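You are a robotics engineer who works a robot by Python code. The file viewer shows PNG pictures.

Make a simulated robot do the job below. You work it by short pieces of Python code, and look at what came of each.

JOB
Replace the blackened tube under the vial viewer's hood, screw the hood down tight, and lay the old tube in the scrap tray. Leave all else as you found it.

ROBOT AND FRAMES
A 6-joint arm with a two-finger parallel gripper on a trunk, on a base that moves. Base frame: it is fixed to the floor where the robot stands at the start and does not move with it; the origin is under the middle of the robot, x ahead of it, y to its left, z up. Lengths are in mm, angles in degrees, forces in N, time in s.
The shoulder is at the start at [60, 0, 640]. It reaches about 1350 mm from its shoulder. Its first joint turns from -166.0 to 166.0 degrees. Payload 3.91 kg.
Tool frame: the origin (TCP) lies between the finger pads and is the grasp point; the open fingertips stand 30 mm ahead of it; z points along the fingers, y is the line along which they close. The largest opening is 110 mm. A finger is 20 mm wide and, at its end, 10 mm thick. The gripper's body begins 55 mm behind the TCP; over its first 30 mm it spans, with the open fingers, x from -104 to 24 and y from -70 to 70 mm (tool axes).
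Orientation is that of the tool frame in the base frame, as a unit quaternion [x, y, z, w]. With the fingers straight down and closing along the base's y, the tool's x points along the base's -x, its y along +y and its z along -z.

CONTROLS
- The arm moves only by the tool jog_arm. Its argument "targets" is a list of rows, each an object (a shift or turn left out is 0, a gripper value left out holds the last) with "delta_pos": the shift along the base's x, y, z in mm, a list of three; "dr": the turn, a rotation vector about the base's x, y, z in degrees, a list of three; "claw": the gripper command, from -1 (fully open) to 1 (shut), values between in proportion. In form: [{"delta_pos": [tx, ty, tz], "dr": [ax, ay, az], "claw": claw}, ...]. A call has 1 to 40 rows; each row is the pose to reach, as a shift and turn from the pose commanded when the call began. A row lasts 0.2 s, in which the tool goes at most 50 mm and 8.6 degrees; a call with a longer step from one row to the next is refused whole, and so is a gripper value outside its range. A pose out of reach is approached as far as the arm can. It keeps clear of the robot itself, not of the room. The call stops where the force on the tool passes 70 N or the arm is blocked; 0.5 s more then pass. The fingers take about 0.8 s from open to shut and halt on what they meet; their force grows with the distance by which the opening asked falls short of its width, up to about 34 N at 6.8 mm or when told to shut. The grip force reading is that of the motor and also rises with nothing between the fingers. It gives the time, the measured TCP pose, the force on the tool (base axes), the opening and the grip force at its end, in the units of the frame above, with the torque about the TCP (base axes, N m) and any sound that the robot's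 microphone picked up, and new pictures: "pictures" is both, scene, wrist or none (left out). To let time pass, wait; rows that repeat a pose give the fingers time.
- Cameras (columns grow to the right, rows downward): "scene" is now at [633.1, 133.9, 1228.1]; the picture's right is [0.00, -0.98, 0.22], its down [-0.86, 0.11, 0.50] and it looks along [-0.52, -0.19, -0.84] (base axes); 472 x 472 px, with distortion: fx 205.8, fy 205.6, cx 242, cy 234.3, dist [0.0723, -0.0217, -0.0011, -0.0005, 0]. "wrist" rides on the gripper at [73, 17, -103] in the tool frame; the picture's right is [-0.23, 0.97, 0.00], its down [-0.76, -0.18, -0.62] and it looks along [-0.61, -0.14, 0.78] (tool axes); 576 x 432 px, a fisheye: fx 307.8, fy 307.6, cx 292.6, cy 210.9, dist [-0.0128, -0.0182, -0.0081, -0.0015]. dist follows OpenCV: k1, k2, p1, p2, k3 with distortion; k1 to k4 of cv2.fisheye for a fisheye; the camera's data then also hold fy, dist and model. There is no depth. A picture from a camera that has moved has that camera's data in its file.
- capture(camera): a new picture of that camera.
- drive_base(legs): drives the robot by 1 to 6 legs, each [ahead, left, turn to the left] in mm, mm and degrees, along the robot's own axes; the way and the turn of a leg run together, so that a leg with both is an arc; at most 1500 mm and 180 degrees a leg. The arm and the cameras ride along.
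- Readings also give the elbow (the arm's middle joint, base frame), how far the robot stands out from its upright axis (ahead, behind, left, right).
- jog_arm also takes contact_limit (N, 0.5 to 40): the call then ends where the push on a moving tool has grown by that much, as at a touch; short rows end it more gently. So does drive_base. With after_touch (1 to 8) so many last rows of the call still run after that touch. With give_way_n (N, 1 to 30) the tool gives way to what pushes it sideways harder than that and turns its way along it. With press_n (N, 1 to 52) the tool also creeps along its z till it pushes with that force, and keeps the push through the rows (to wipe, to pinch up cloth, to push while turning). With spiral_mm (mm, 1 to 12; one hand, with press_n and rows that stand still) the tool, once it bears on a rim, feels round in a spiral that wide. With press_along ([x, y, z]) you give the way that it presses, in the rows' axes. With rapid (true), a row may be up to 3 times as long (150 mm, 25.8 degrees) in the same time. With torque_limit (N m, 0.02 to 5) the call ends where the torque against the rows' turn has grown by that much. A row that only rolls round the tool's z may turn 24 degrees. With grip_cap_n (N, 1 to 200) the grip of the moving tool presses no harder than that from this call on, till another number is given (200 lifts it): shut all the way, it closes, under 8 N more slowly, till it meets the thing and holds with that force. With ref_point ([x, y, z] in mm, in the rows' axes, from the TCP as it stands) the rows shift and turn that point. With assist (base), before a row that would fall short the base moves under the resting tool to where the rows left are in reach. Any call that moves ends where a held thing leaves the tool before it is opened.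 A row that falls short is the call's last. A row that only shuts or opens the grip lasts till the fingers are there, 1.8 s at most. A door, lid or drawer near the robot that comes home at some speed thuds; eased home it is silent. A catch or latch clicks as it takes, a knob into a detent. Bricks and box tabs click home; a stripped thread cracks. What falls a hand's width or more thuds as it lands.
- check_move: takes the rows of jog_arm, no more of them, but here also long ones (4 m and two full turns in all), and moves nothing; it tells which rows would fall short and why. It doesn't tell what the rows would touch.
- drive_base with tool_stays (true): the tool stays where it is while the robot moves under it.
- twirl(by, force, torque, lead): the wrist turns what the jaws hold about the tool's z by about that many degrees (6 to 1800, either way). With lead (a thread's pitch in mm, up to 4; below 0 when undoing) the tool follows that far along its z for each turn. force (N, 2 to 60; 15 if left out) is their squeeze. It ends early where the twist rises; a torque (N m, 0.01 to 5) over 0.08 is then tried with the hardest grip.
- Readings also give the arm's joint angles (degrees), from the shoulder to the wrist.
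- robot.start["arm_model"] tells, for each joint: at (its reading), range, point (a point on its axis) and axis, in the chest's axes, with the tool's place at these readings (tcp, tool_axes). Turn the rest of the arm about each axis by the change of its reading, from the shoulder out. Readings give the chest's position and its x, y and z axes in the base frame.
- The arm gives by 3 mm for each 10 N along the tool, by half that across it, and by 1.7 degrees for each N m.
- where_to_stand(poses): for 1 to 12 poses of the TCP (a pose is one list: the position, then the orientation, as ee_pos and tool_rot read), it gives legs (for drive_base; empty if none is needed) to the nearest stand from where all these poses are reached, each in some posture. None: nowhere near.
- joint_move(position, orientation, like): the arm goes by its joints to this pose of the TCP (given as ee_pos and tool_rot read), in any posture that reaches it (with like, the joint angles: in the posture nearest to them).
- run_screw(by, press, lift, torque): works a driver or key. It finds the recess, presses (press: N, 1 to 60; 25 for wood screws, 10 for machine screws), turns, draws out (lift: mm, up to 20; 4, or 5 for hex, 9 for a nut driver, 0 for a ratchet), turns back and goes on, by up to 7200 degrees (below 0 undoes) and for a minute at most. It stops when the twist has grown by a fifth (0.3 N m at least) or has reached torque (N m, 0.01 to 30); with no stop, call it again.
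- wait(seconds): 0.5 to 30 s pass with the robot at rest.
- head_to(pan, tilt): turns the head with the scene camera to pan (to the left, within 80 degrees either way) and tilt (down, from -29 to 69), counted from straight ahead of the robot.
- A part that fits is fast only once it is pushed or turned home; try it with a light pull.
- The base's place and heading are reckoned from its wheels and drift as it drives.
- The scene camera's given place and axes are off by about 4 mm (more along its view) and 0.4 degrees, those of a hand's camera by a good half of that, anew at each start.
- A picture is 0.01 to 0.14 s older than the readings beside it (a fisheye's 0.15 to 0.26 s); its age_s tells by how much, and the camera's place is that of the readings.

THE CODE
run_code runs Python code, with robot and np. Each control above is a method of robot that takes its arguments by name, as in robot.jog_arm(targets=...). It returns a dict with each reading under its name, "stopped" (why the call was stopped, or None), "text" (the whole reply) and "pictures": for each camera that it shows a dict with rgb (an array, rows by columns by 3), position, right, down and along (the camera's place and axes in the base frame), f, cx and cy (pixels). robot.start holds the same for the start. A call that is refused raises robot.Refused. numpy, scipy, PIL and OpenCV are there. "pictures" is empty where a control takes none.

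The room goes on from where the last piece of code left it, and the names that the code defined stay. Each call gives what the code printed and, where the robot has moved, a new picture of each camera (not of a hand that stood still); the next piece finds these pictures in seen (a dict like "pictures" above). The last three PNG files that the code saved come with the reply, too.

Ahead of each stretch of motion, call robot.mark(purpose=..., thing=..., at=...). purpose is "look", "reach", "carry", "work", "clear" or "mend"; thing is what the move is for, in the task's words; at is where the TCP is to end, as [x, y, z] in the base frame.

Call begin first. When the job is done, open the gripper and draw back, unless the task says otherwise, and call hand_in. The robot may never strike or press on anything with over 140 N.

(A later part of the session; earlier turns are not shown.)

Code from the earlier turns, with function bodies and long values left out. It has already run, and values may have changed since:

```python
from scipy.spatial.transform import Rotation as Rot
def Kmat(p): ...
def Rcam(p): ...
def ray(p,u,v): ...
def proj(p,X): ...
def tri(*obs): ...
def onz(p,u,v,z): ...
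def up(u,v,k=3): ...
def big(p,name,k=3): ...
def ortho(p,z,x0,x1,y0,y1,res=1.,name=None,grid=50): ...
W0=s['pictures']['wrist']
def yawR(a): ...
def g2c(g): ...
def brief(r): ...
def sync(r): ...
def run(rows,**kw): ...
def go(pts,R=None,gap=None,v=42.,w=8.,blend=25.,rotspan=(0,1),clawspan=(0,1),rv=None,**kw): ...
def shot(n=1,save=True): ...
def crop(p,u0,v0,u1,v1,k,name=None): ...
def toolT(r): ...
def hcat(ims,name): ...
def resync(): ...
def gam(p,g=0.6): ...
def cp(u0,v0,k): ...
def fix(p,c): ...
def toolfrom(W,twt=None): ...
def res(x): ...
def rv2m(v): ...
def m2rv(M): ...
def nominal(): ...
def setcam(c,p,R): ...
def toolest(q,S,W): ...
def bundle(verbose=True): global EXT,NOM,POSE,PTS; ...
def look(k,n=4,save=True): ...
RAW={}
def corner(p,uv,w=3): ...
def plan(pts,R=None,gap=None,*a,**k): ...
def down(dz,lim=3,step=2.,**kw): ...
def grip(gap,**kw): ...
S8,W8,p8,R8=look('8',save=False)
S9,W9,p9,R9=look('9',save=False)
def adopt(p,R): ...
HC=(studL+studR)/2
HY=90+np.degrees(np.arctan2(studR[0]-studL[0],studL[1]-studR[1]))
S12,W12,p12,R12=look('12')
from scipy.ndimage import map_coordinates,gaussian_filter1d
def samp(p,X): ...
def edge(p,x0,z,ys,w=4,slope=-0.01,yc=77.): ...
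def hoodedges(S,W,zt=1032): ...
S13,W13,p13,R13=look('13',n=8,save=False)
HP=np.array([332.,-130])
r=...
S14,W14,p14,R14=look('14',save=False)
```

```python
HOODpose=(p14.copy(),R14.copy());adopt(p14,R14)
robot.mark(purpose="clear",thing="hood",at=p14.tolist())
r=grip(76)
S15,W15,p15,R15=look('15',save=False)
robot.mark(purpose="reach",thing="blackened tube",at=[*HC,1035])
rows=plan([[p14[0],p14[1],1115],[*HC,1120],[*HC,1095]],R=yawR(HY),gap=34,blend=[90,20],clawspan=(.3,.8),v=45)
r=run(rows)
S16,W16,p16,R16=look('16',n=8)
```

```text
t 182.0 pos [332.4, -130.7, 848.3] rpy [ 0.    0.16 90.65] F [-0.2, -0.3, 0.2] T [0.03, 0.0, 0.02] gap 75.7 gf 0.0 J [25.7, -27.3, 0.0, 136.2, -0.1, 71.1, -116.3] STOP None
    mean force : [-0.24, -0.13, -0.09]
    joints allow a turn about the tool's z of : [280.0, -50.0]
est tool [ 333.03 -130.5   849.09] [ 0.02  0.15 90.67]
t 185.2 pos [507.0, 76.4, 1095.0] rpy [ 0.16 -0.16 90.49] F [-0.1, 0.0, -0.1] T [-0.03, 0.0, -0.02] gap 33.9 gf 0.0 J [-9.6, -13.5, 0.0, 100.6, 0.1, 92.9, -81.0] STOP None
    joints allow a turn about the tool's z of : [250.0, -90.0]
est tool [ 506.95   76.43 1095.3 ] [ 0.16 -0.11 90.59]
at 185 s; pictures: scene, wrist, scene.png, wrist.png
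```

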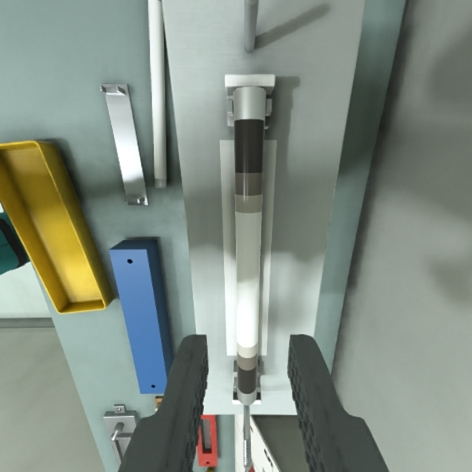

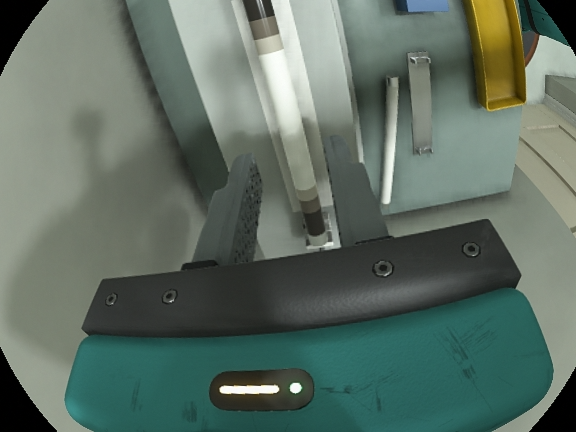

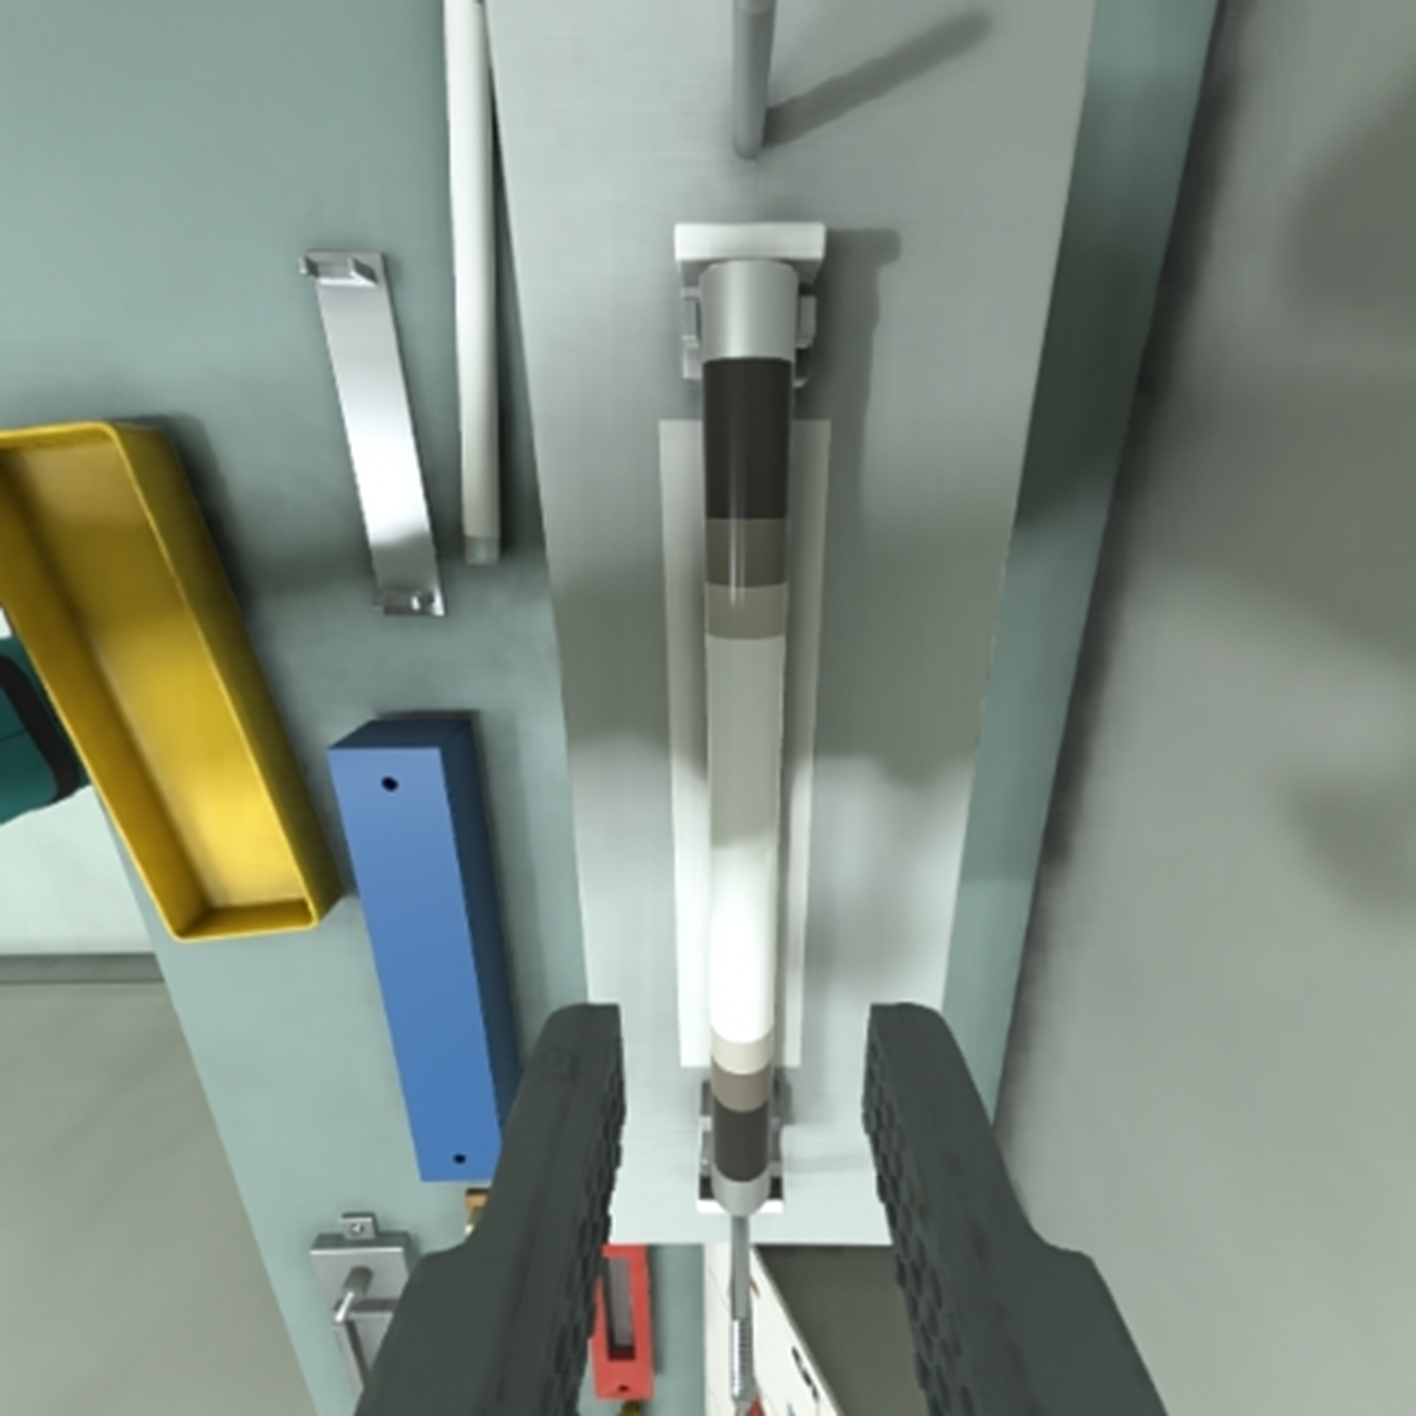

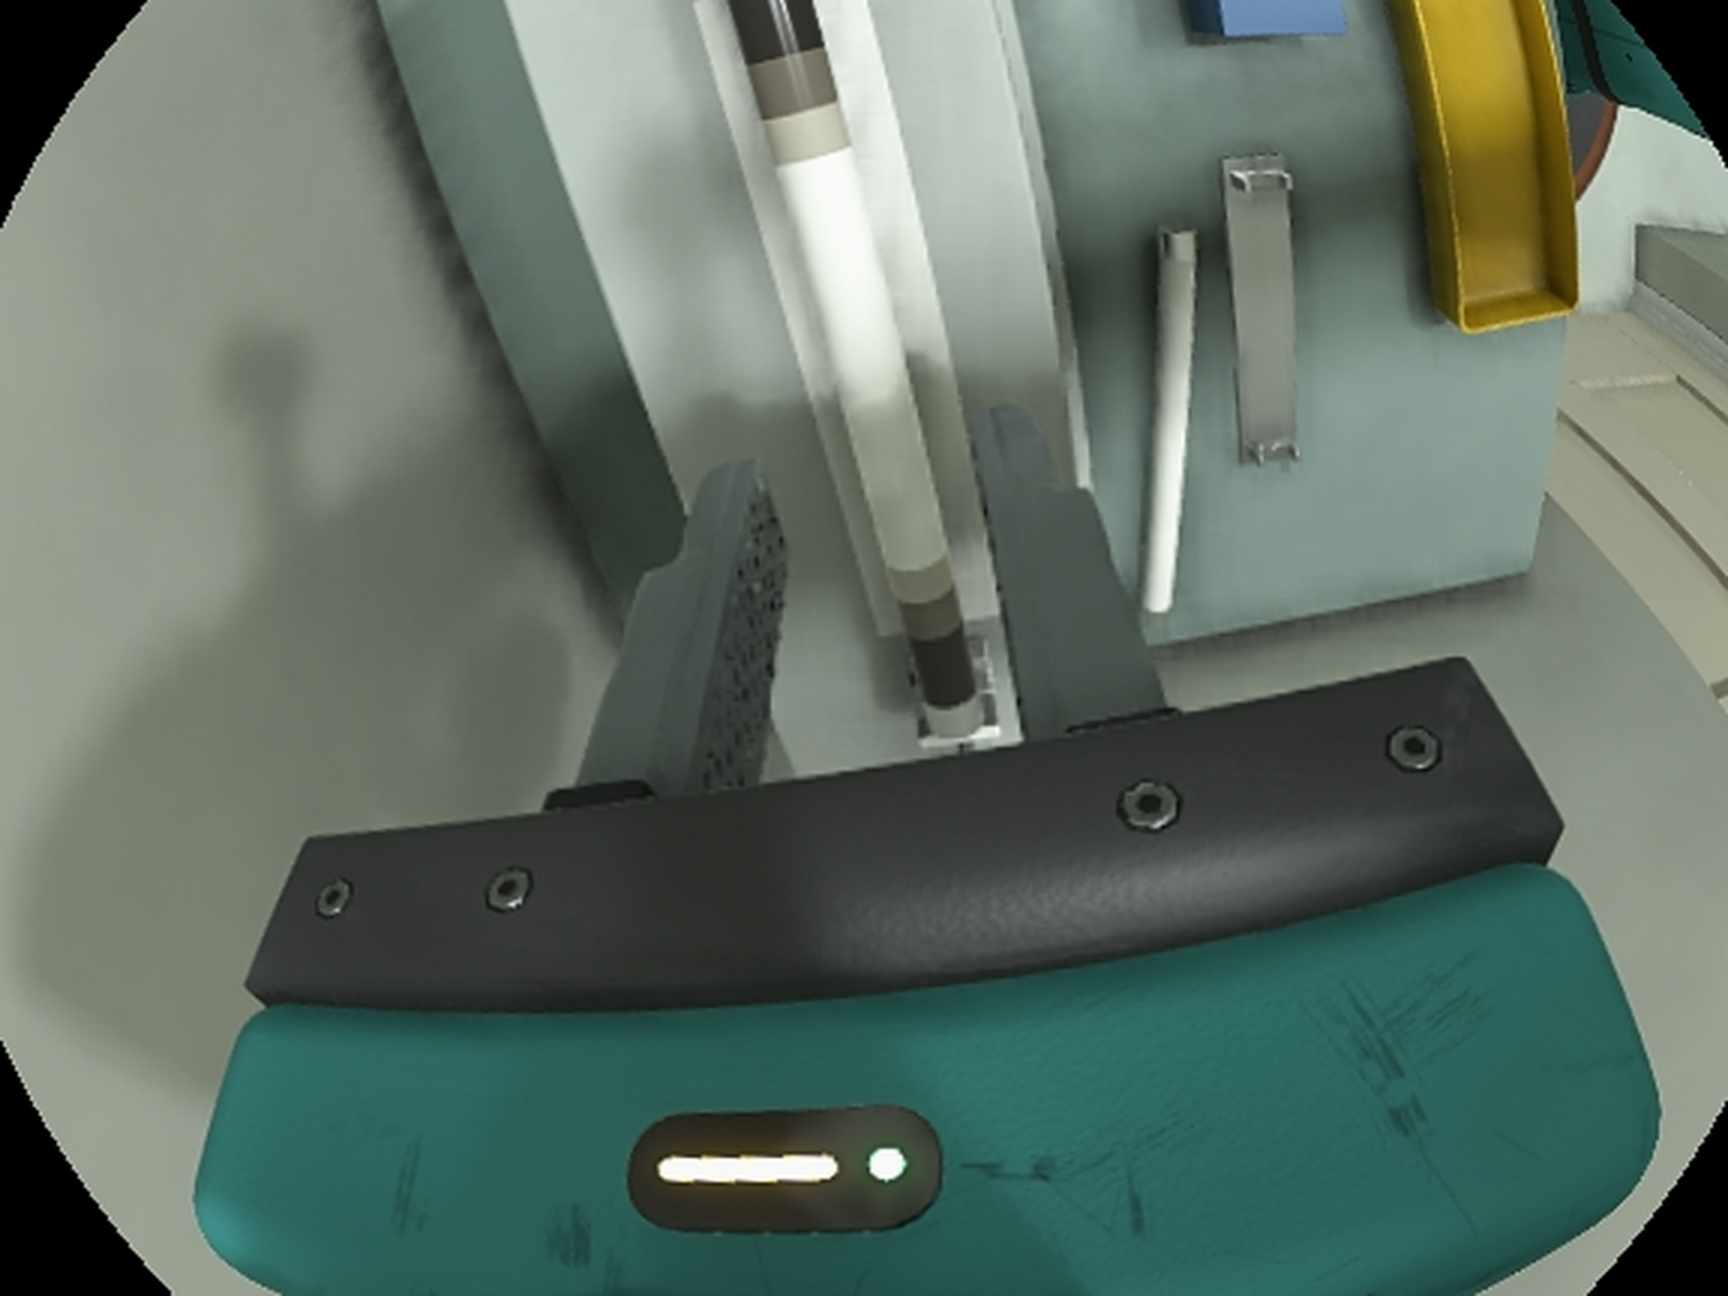

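```python
hcat([crop(S16,215,60,285,220,8),crop(S16,215,325,285,425,8),crop(W16,285,175,345,255,8)],'a.png')
for n,a,b in [('L band1 top',(745,638),(917,569)),('L band2',(745,585),(926,602)),('L band3',(746,518),(935,638)),('L cap',(747,358),(950,708)),('L end',(748,262),(957,738)),('R band1',(743,1042),(814,159)),('R band2',(742,1074),(799,113)),('R band3',(742,1110),(785,56)),('stop corner near',(676,260),(1001,727)),('stop corner far',(826,260),(919,741))]:
    print(n,*tri((S16,*up(*a)),(W16,*up(*b))))
print('W plate near',edge(W16,463,991,np.arange(10,65,5)),'far',edge(W16,566,991,np.arange(10,95,5)))
print('S plate near',edge(S16,463,991,np.arange(40,225,5)),'far',edge(S16,566,991,np.arange(40,225,5)))
```

```text
L band1 top [ 507.39  127.15 1018.05] [0.6, 0.6]
L band2 [ 507.14  137.18 1018.12] [0.6, 0.6]
L band3 [ 507.05  148.94 1017.92] [0.6, 0.6]
L cap [ 507.01  173.42 1018.25] [0.9, 0.9]
L end [ 507.01  186.35 1017.11] [1.0, 1.0]
R band1 [ 508.14   28.53 1019.33] [0.2, 0.2]
R band2 [ 508.36   18.8  1019.53] [0.1, 0.1]
R band3 [ 508.38    7.   1019.33] [0.1, 0.1]
stop corner near [ 495.06  187.07 1014.91] [0.4, 0.4]
stop corner far [ 518.69  187.45 1014.69] [0.3, 0.3]
W plate near [462.77  -1.51   0.97  11.  ] far [567.05   0.15   0.09  17.  ]
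S plate near [463.81   0.76   0.17  37.  ] far [566.23   0.65   0.23  37.  ]
at 185 s; pictures: a.png
```

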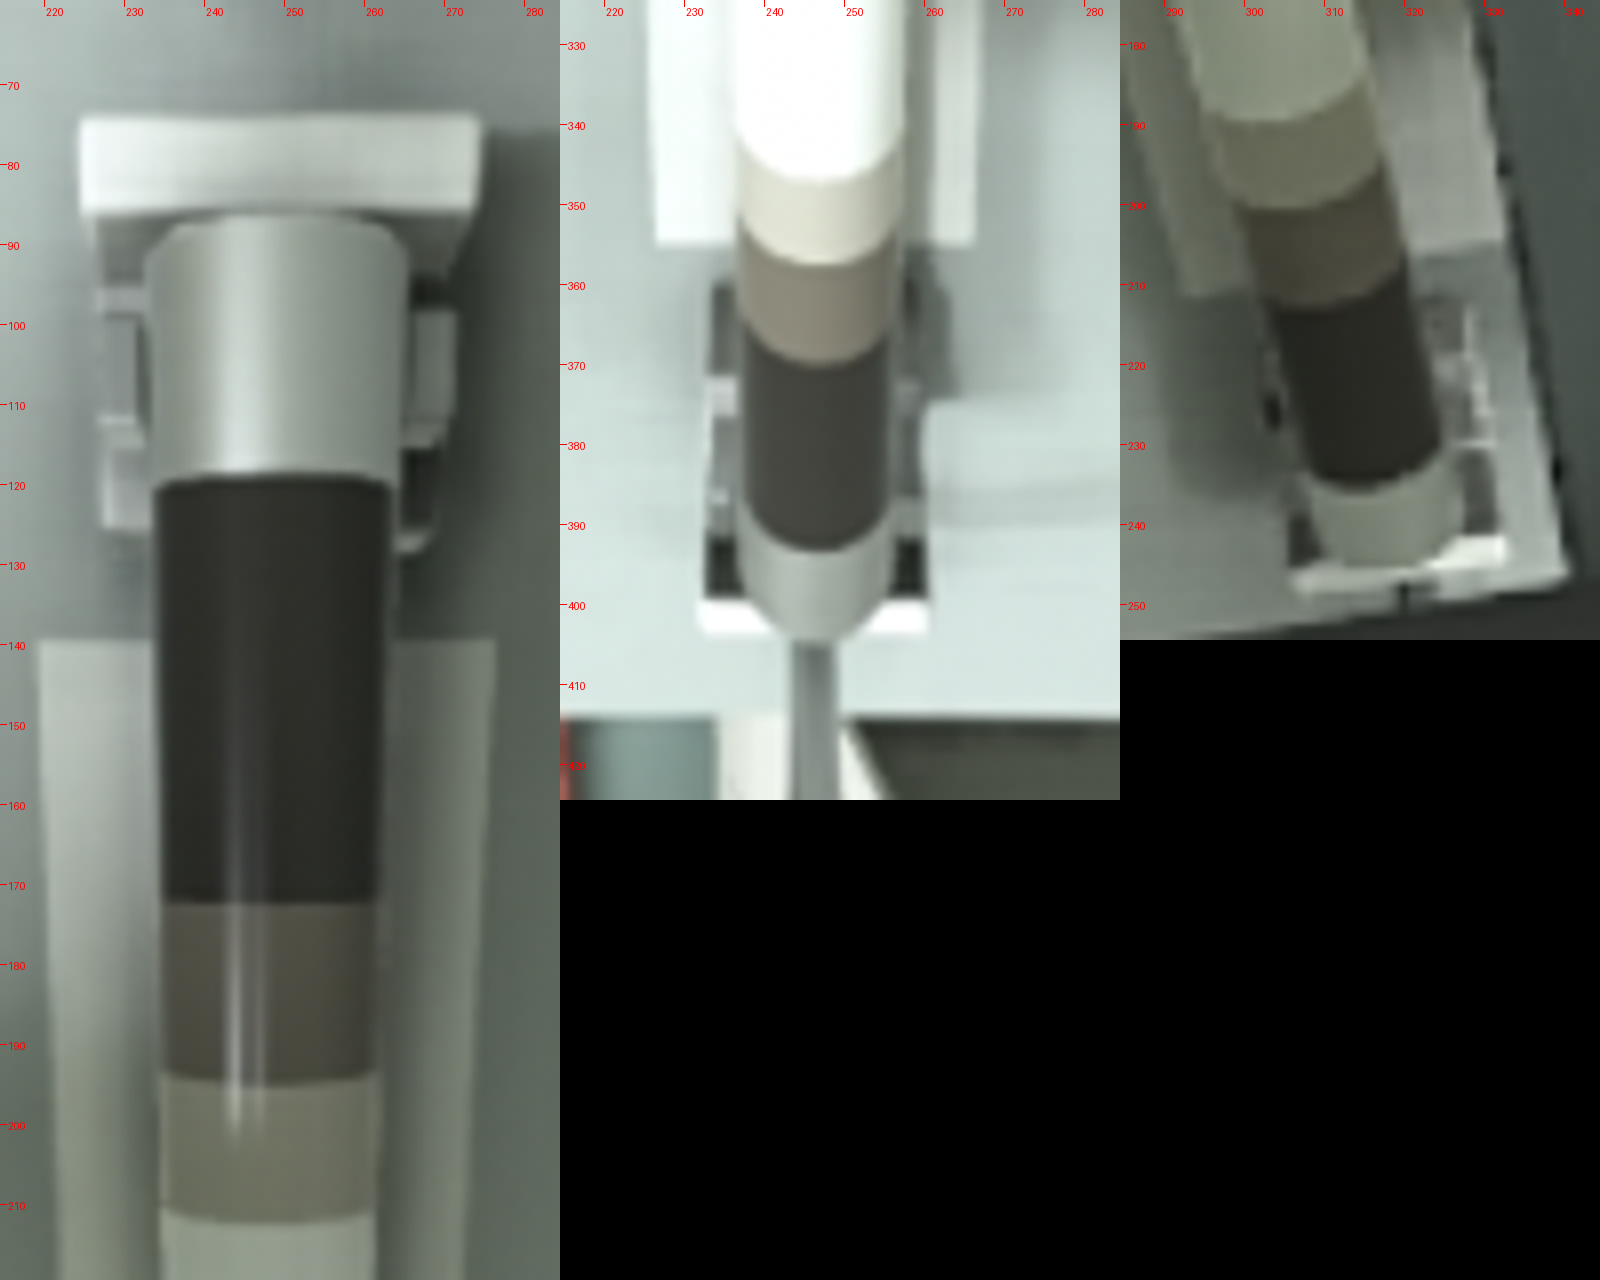

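```python
TC=np.array([507.7,77.8,1010.5]);adopt(p16,R16)
robot.mark(purpose="reach",thing="blackened tube",at=[TC[0],TC[1],1032])
r=go([[TC[0],TC[1],1032]],R=yawR(90.62),gap=28,v=25)
S17,W17,p17,R17=look('17',n=4)
```

```text
t 186.6 pos [507.4, 76.7, 1030.7] rpy [-0.16  0.16 90.65] F [-0.3, 0.2, -0.1] T [0.01, 0.04, -0.02] gap 29.6 gf 0.1 J [-9.8, -13.9, 0.0, 107.7, 0.0, 86.0, -80.7] STOP None
    joints allow a turn about the tool's z of : [250.0, -90.0]
est tool [ 508.2    77.21 1031.07] [-0.12  0.01 90.62]
at 187 s; pictures: scene, wrist, scene.png, wrist.png
```

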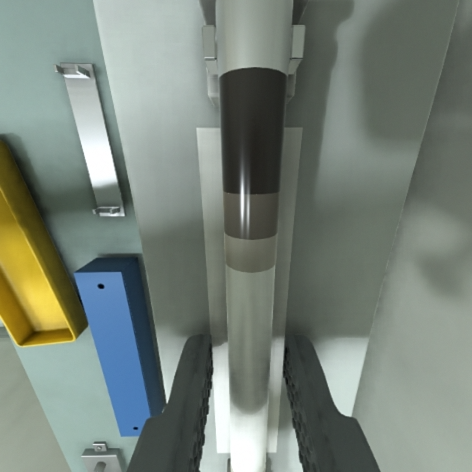

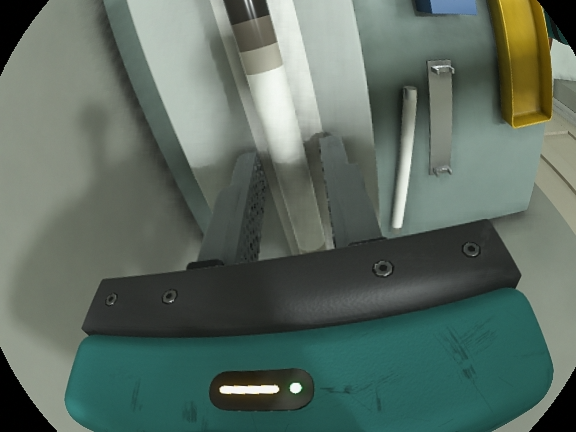

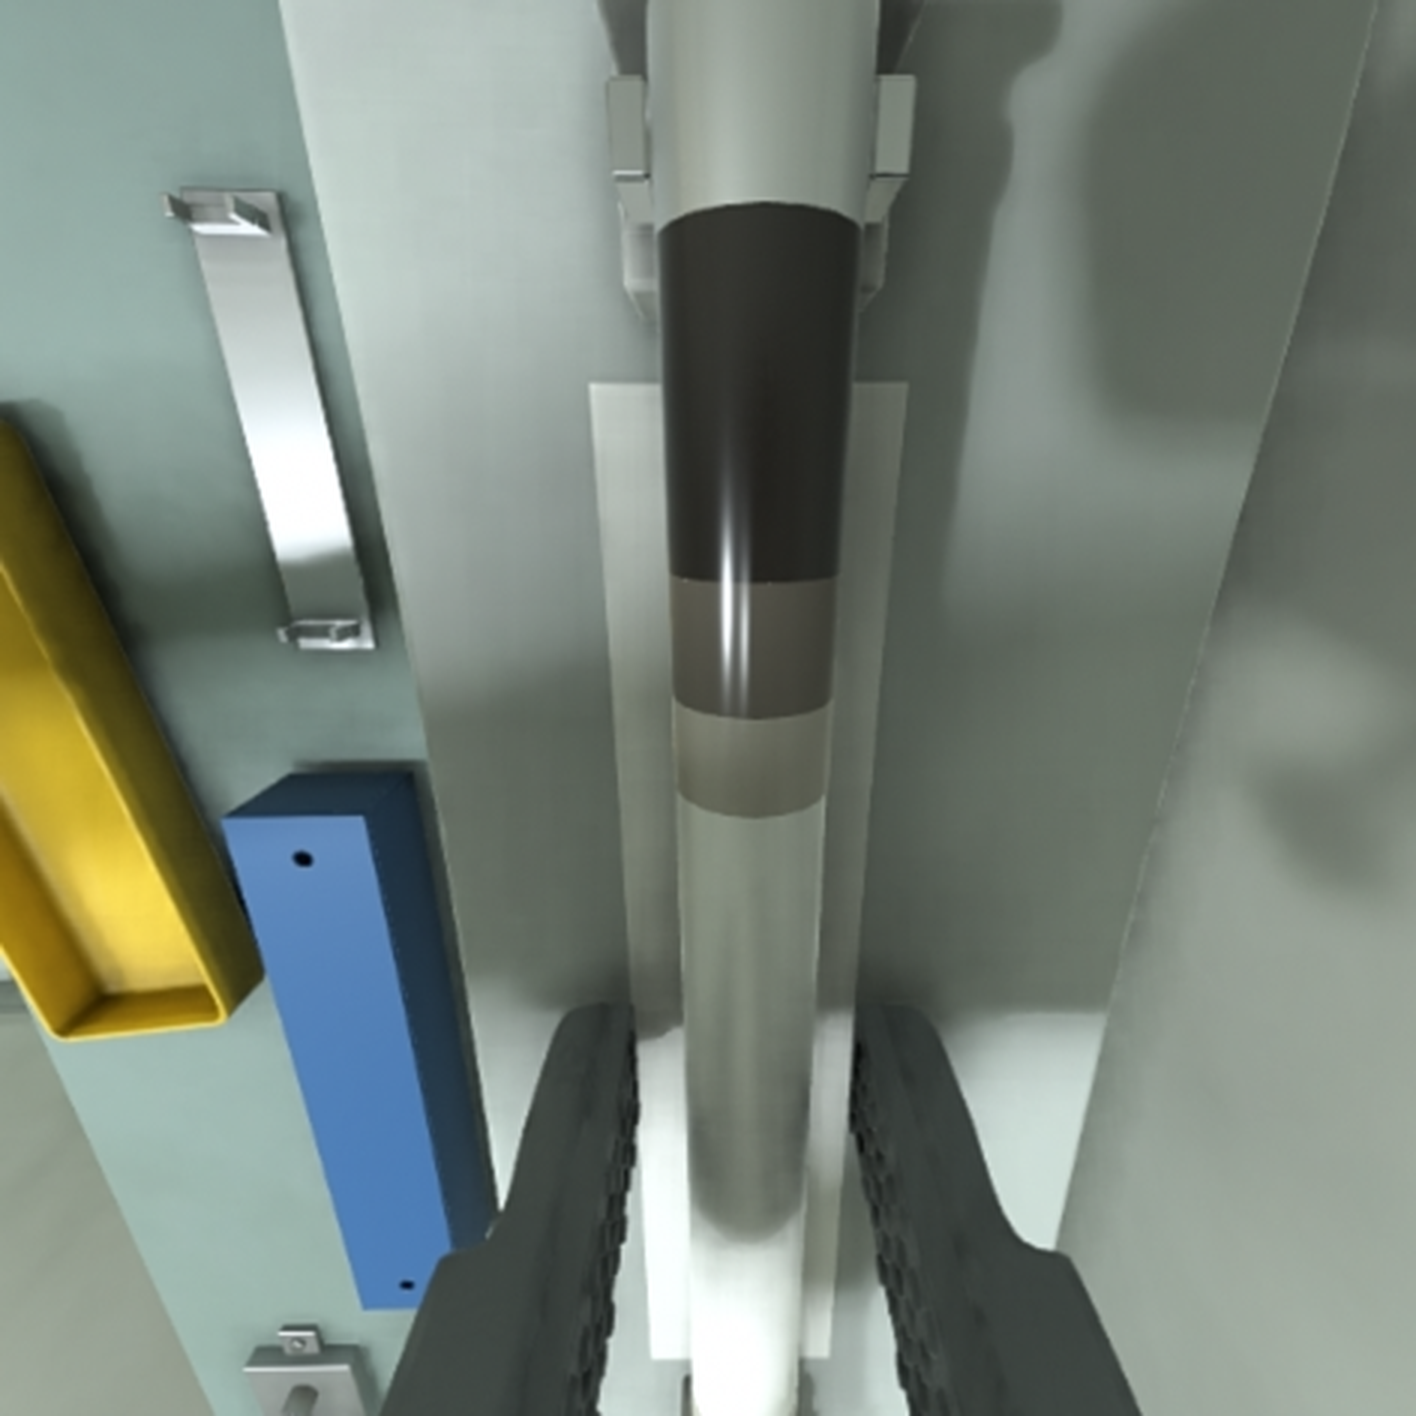

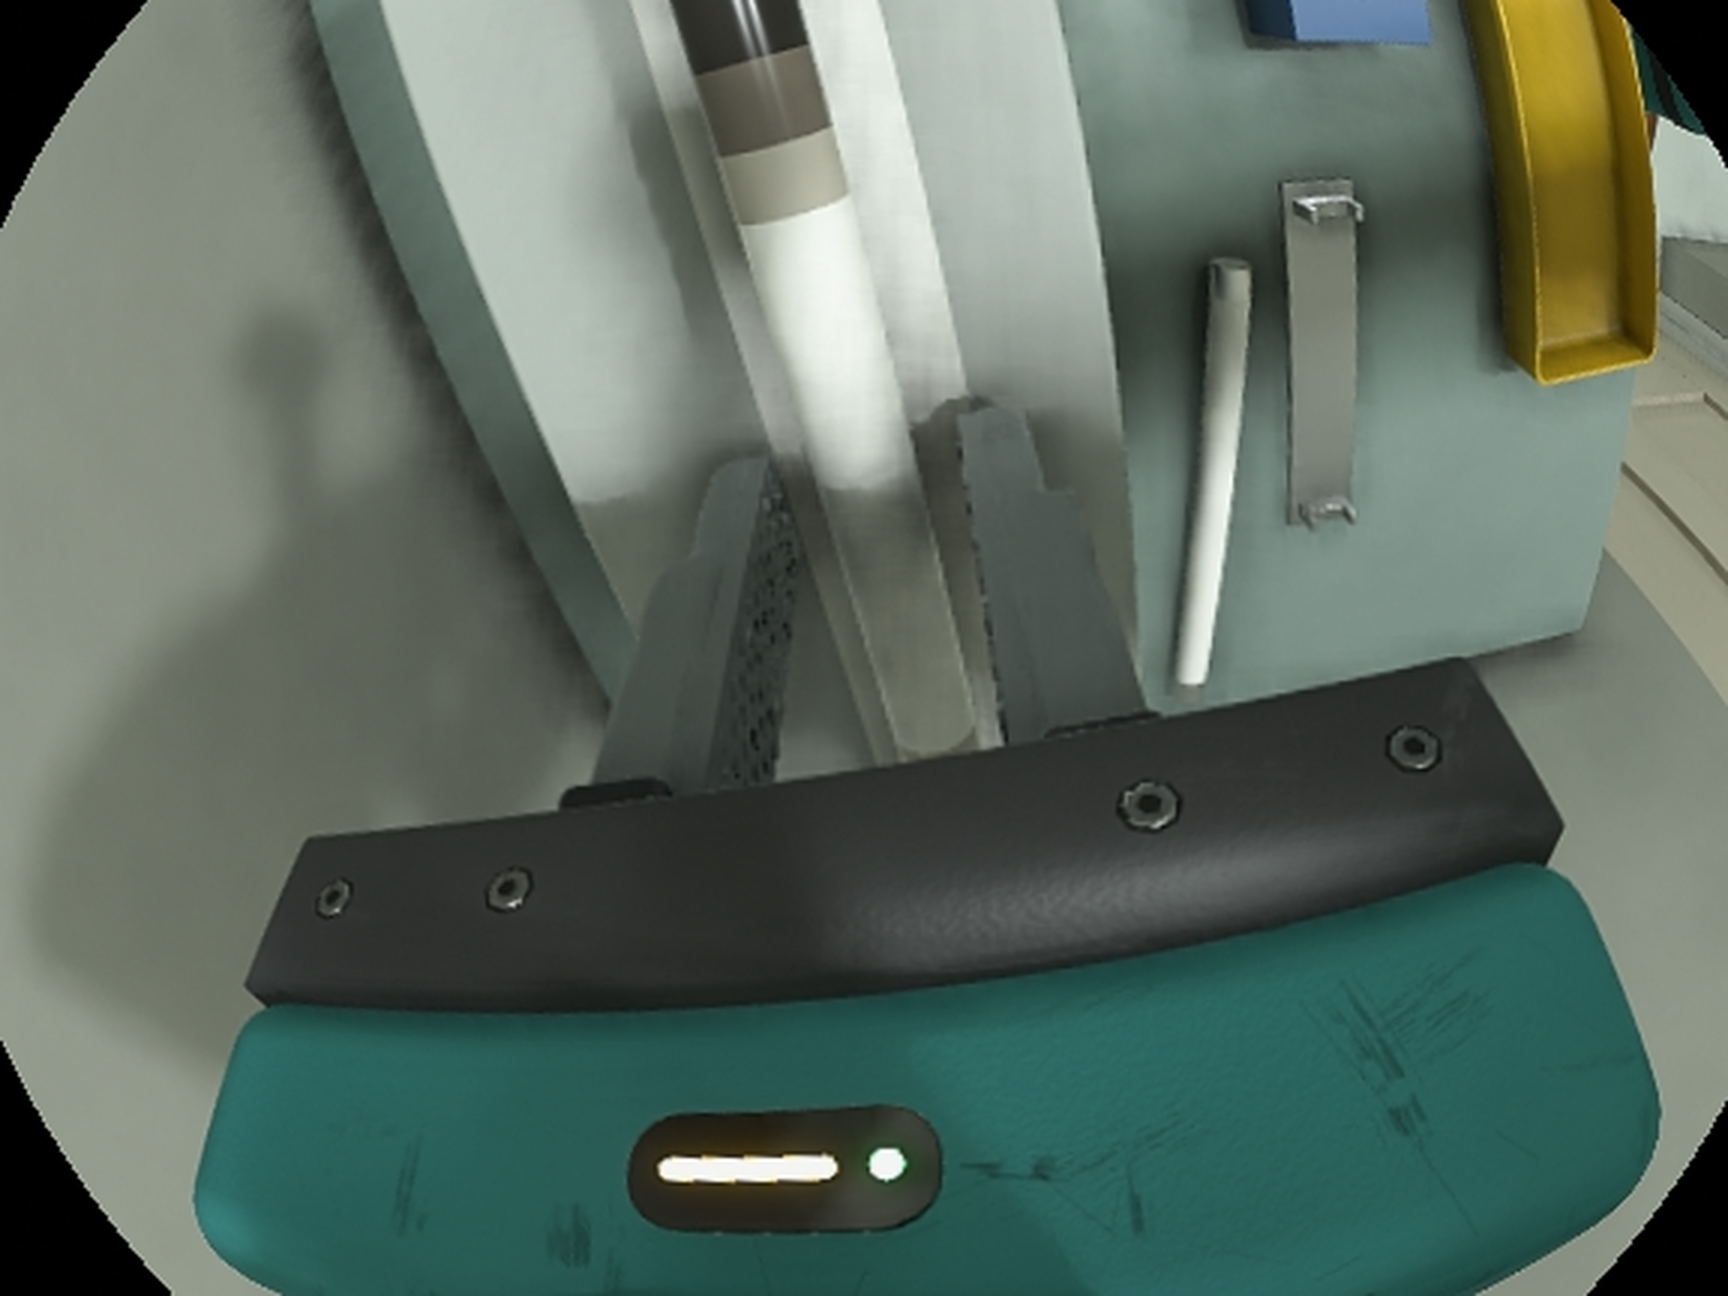

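```python
C=bundle(False)
S2c=C['S2']
cr=[tri((S2c,*up(954,724)),(S16,*up(317,927)),(S17,*up(225,1024))),tri((S2c,*up(954,840)),(S16,*up(177,942)),(S17,*up(56,1040))),tri((S2c,*up(544,772)),(S16,*up(108,422)),(W16,*up(1461,333))),tri((S2c,*up(569,880)),(W16,*up(1579,309)),(W17,*up(1656,363)))]
for c in cr: print(c)
cr=np.array([c[0] for c in cr]);TRAY=cr.mean(0);dv=cr[2]+cr[3]-cr[0]-cr[1];TY=np.degrees(np.arctan2(dv[1],dv[0]));print(TRAY,TY)
robot.mark(purpose="work",thing="blackened tube",at=[TC[0],TC[1],1050])
r=grip(0,grip_cap_n=22)
S18,W18,p18,R18=look('18',n=8,save=False);adopt(p18,R18)
r=run([{'delta_pos':[0,0,z]} for z in(2,4,6,8,10,13,17)],contact_limit=32)
S19,W19,p19,R19=look('19',n=2,save=False)
```

```text
(array([271.16, -93.49, 830.66]), [1.8, 1.5, 0.5])
(array([ 183.83, -108.07,  823.8 ]), [0.6, 0.9, 0.7])
(array([239.73, 171.27, 829.48]), [2.5, 1.2, 2.9])
(array([150.93, 165.38, 820.18]), [4.0, 2.1, 2.0])
[211.41  33.77 826.03] 96.81646907461615
t 187.9 pos [507.6, 76.9, 1030.6] rpy [-0.08  0.08 90.65] F [0.0, -0.5, -0.8] T [0.0, -0.01, -0.04] gap 14.8 gf 19.7 J [-9.9, -13.9, 0.0, 107.6, 0.0, 86.1, -80.7] STOP None
    mean force : [0.09, -0.2, 0.01]
    joints allow a turn about the tool's z of : [250.0, -90.0]
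est tool [ 508.31   77.45 1030.69] [-0.03  0.01 90.63]
t 190.0 pos [507.2, 77.7, 1047.7] rpy [-0.08  0.08 90.65] F [0.1, 0.3, 0.0] T [0.02, 0.02, 0.01] gap 14.8 gf 19.8 J [-9.8, -13.8, 0.0, 105.8, 0.0, 87.9, -80.8] STOP None
    joints allow a turn about the tool's z of : [250.0, -90.0]
    heard : pop
est tool [ 507.79   77.44 1047.45] [ 0.03  0.02 90.62]
at 190 s; pictures: scene, wrist
```

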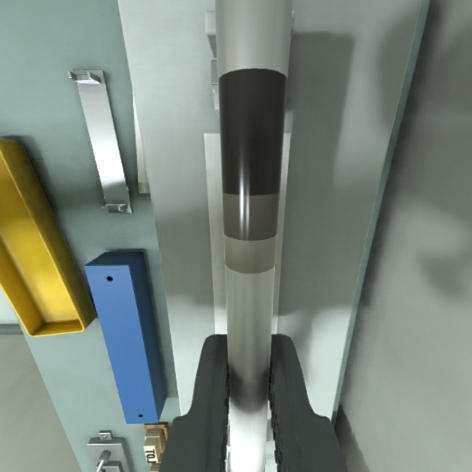

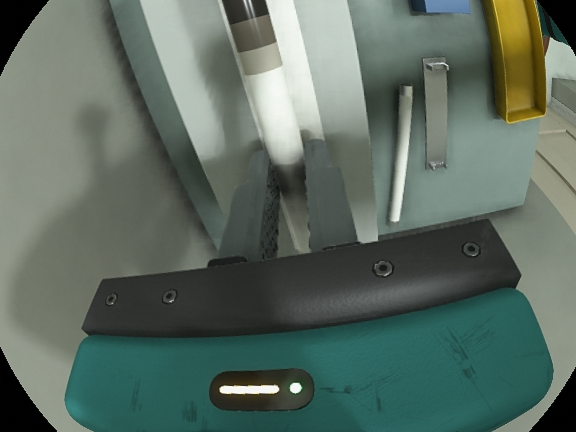

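```python
adopt(p19,R19)
rows=plan([[p19[0],p19[1],1085],[213,34,1070],[213,34,846]],R=yawR(96.8),blend=[30,110],rotspan=(.1,.7),v=42)
print(len(rows),robot.check_move(targets=rows)['text'])
q=dict(rows[-1]);q['delta_pos']=(np.array(q['delta_pos'])+[0,0,-16]).tolist()
print(robot.check_move(targets=rows+[q])['text'])
```

```text
15 every row is in reach
every row is in reach
at 190 s; pictures: scene, wrist
```

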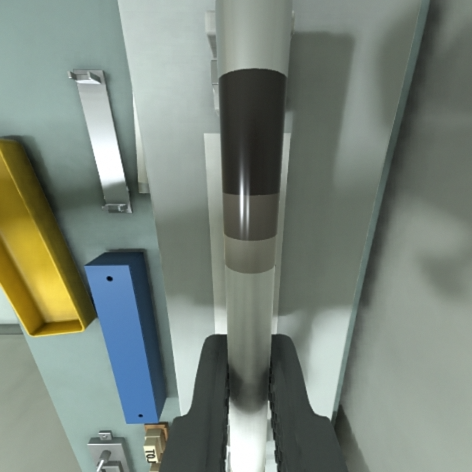

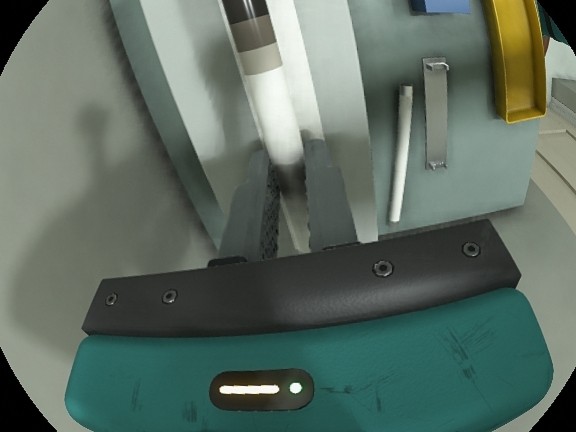

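```python
robot.mark(purpose="carry",thing="old tube to the scrap tray",at=[213,34,833])
r=run(rows)
if not r['stopped']: r=down(18,3,2.5)
S20,W20,p20,R20=look('20',n=2,save=False)
```

```text
t 194.4 pos [213.2, 34.6, 845.7] rpy [ 0.17  0.15 96.49] F [-1.1, 0.2, -0.5] T [0.02, 0.02, 0.01] gap 14.8 gf 20.2 J [-12.9, -45.4, 0.0, 144.2, -0.1, 81.4, -83.6] STOP None
    joints allow a turn about the tool's z of : [250.0, -80.0]
t 196.4 pos [212.3, 34.1, 833.9] rpy [ 0.09  0.08 96.49] F [1.6, 1.1, 1.0] T [0.04, -0.05, 0.01] gap 14.8 gf 20.6 J [-12.8, -45.4, 0.0, 145.4, 0.0, 80.0, -83.7] STOP stopped in row 8: the force on the tool changed by as much as was asked; the commanded pose now lies on the row's line, as far along as the tool got
    joints allow a turn about the tool's z of : [250.0, -80.0]
    stopped in row 8 : the force on the tool changed by as much as was asked; the commanded pose now lies on the row's line, as far along as the tool got
est tool [212.77  34.24 834.21] [ 0.02  0.03 96.52]
at 196 s; pictures: scene, wrist
```

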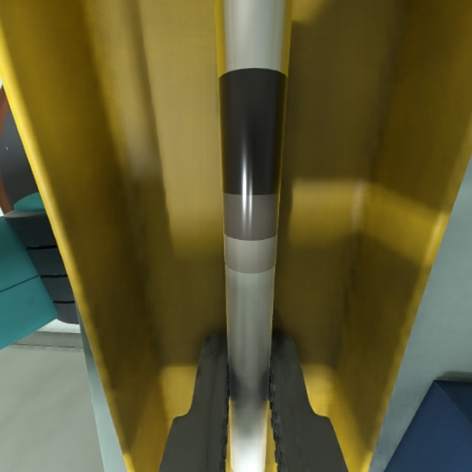

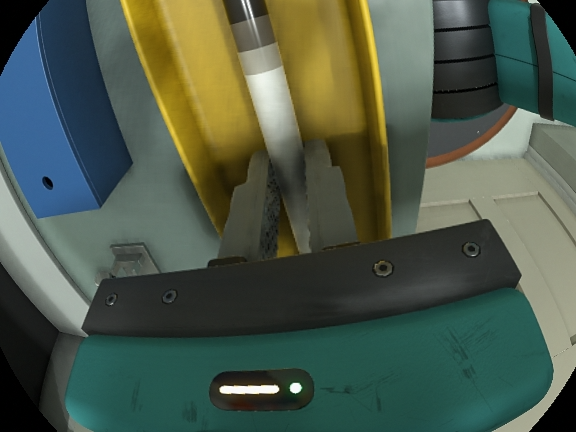

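```python
for k in RAW: q=RAW[k][0];print(k,q['stands out'][0]-5-q['ee_pos'][0],q['finger_gap'],end=' | ')
print()
for P,a,b in((W16,(1177,262),(1157,611)),(W17,(1228,301),(1191,684))):
    A=onz(P,*up(*a),813);B=onz(P,*up(*b),813);print(A,B,(A+B)/2,np.linalg.norm(A-B),np.degrees(np.arctan2(*(B-A)[1::-1])))
hcat([ortho(S9,807.5,300,480,60,380,.4,grid=20),ortho(W17,807.5,300,480,60,380,.4,grid=20)],'a.png')
big(S9,'b.png')
```

```text
4 109.30000000000001 42.7 | 5 111.19999999999999 41.8 | 6 64.5 27.2 | 7 65.10000000000002 27.2 | 8 111.60000000000002 43.9 | 9 94.30000000000001 42.1 | 10 93.0 27.1 | 11 64.0 26.8 | 12 51.0 74.9 | 13 50.60000000000002 55.8 | 14 59.30000000000001 55.8 | 15 59.60000000000002 75.7 | 16 51.0 33.9 | 17 50.60000000000002 29.6 | 18 51.39999999999998 14.8 | 19 51.80000000000001 14.8 | 20 87.69999999999999 14.8 | 
[384.83 130.28 813.  ] [406.13 322.26 813.  ] [395.48 226.27 813.  ] 193.15882239794738 83.66860676133523
[385.91 127.07 813.  ] [406.26 317.66 813.  ] [396.09 222.37 813.  ] 191.66917434490404 83.90411869852201
at 196 s; pictures: a.png, b.png
```

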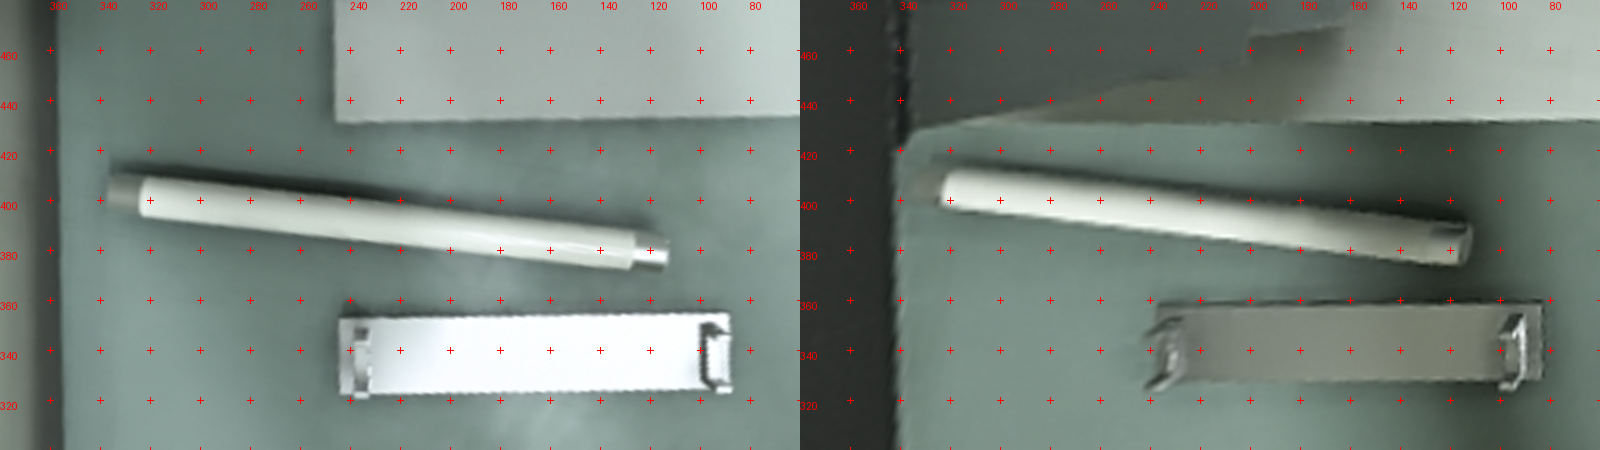

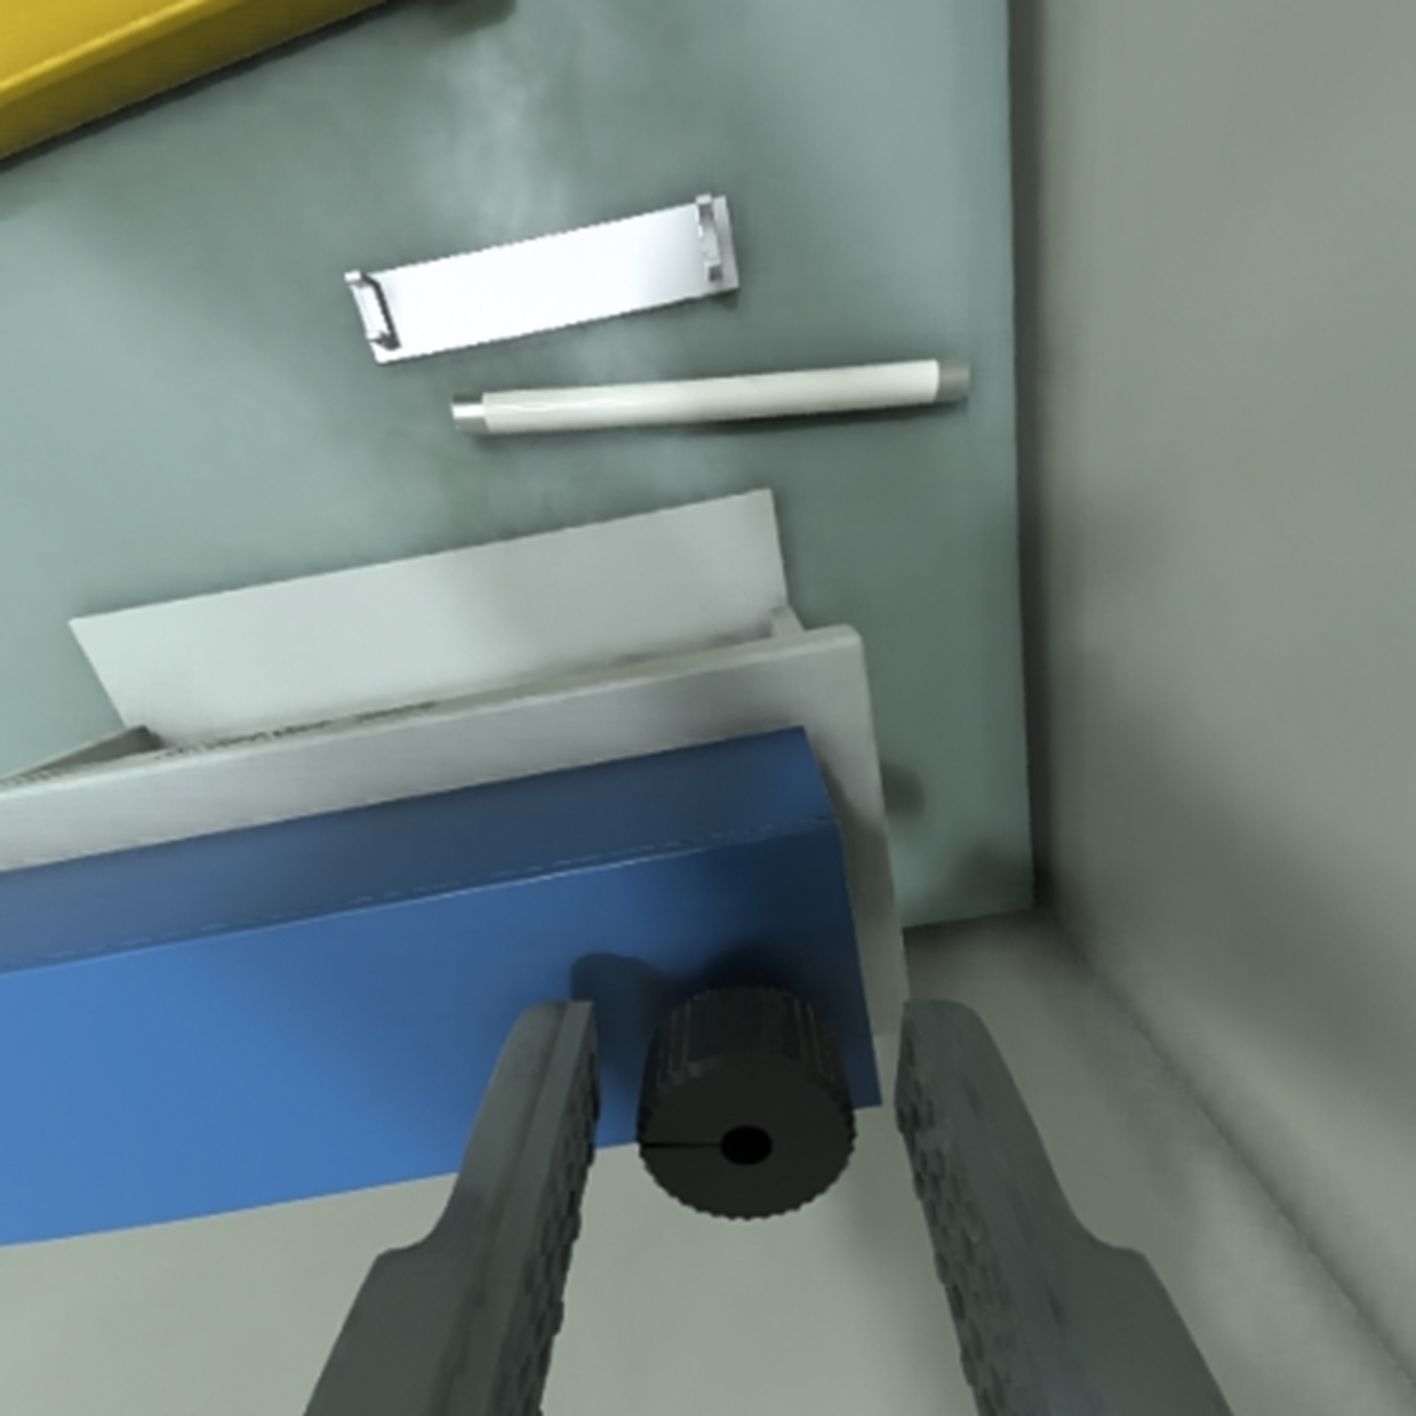

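```python
obs=[(S9,*up(1230,1137)),(S9,*up(1400,1345)),(C['W0'],*up(1450,490)),(C['W0'],*up(1350,380)),(S8,45,0),(S8,85,32)]
A=[];b=[]
for o in obs:
    p,d=ray(*o);n=np.array([-d[1],d[0]]);n/=np.linalg.norm(n);A.append(n);b.append(n@p[:2]);print(p[:2],np.degrees(np.arctan2(d[1],d[0])))
print(np.linalg.lstsq(np.array(A),np.array(b),rcond=None)[0])
Wt=setcam(W0,*EXT['W'])
for uv in[(308,838),(1466,657)]: print('rail',onz(Wt,*up(*uv),-55))
for uv in[(195,1200),(1660,1110)]:
    o,d=ray(Wt,*up(*uv));print('body',o+d*(24-o[0])/d[0])
```

```text
[428.91 223.05] 29.214617502961744
[428.91 223.05] 29.512742656934726
[500.56 172.03] 43.40925895280472
[500.56 172.03] 43.71642905155335
[586.37 215.9 ] 53.62924409857927
[586.37 215.9 ] 53.7138200415295
[709.89 378.51]
rail [ 22.62 -52.72 -55.  ]
rail [ 22.58  54.46 -55.  ]
body [ 24.   -48.46 -96.2 ]
body [ 24.    51.94 -96.04]
at 196 s; pictures: none, as the robot has not moved
```

```python
adopt(p20,R20)
robot.mark(purpose="clear",thing="old tube",at=p20.tolist())
r=grip(30)
def leanR(yaw,lean):
    ax=np.array([np.cos(np.radians(yaw)),np.sin(np.radians(yaw)),0]);return Rot.from_rotvec(-np.radians(lean)*ax)*yawR(yaw)
RN=leanR(83.8,3);zt=RN.apply([0,0,1]);print(zt)
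NT=np.array([392.,224,807.5]);G=NT-zt*24.5
robot.mark(purpose="reach",thing="new tube",at=G.tolist())
rows=plan([[p20[0],p20[1],915],G-zt*90,G-zt*60],R=RN,blend=[35,25],rotspan=(.2,.9),v=42)
print(len(rows),robot.check_move(targets=rows)['text'])
r=run(rows);print(r['stands out'])
S21,W21,p21,R21=look('21',n=8)
```

```text
t 196.9 pos [212.6, 34.0, 833.9] rpy [ 0.09  0.08 96.49] F [-0.7, 0.2, 1.7] T [0.04, -0.03, -0.03] gap 29.7 gf 0.0 J [-12.7, -45.4, 0.0, 145.4, 0.0, 80.0, -83.8] STOP None
    mean force : [-0.03, 0.64, 1.65]
    joints allow a turn about the tool's z of : [250.0, -80.0]
[ 0.05 -0.01 -1.  ]
11 every row is in reach
t 200.2 pos [388.4, 225.0, 891.0] rpy [-3.08  0.   84.  ] F [0.0, -0.6, 0.3] T [0.0, 0.02, -0.02] gap 29.7 gf 0.0 J [-35.5, -18.8, 0.0, 126.3, -2.1, 70.2, -48.0] STOP None
    joints allow a turn about the tool's z of : [220.0, -120.0]
[444.0, 305.0, 343.0, 305.0]
est tool [388.79 225.18 890.59] [-3.05 -0.05 84.14]
at 200 s; pictures: scene, wrist, scene.png, wrist.png
```

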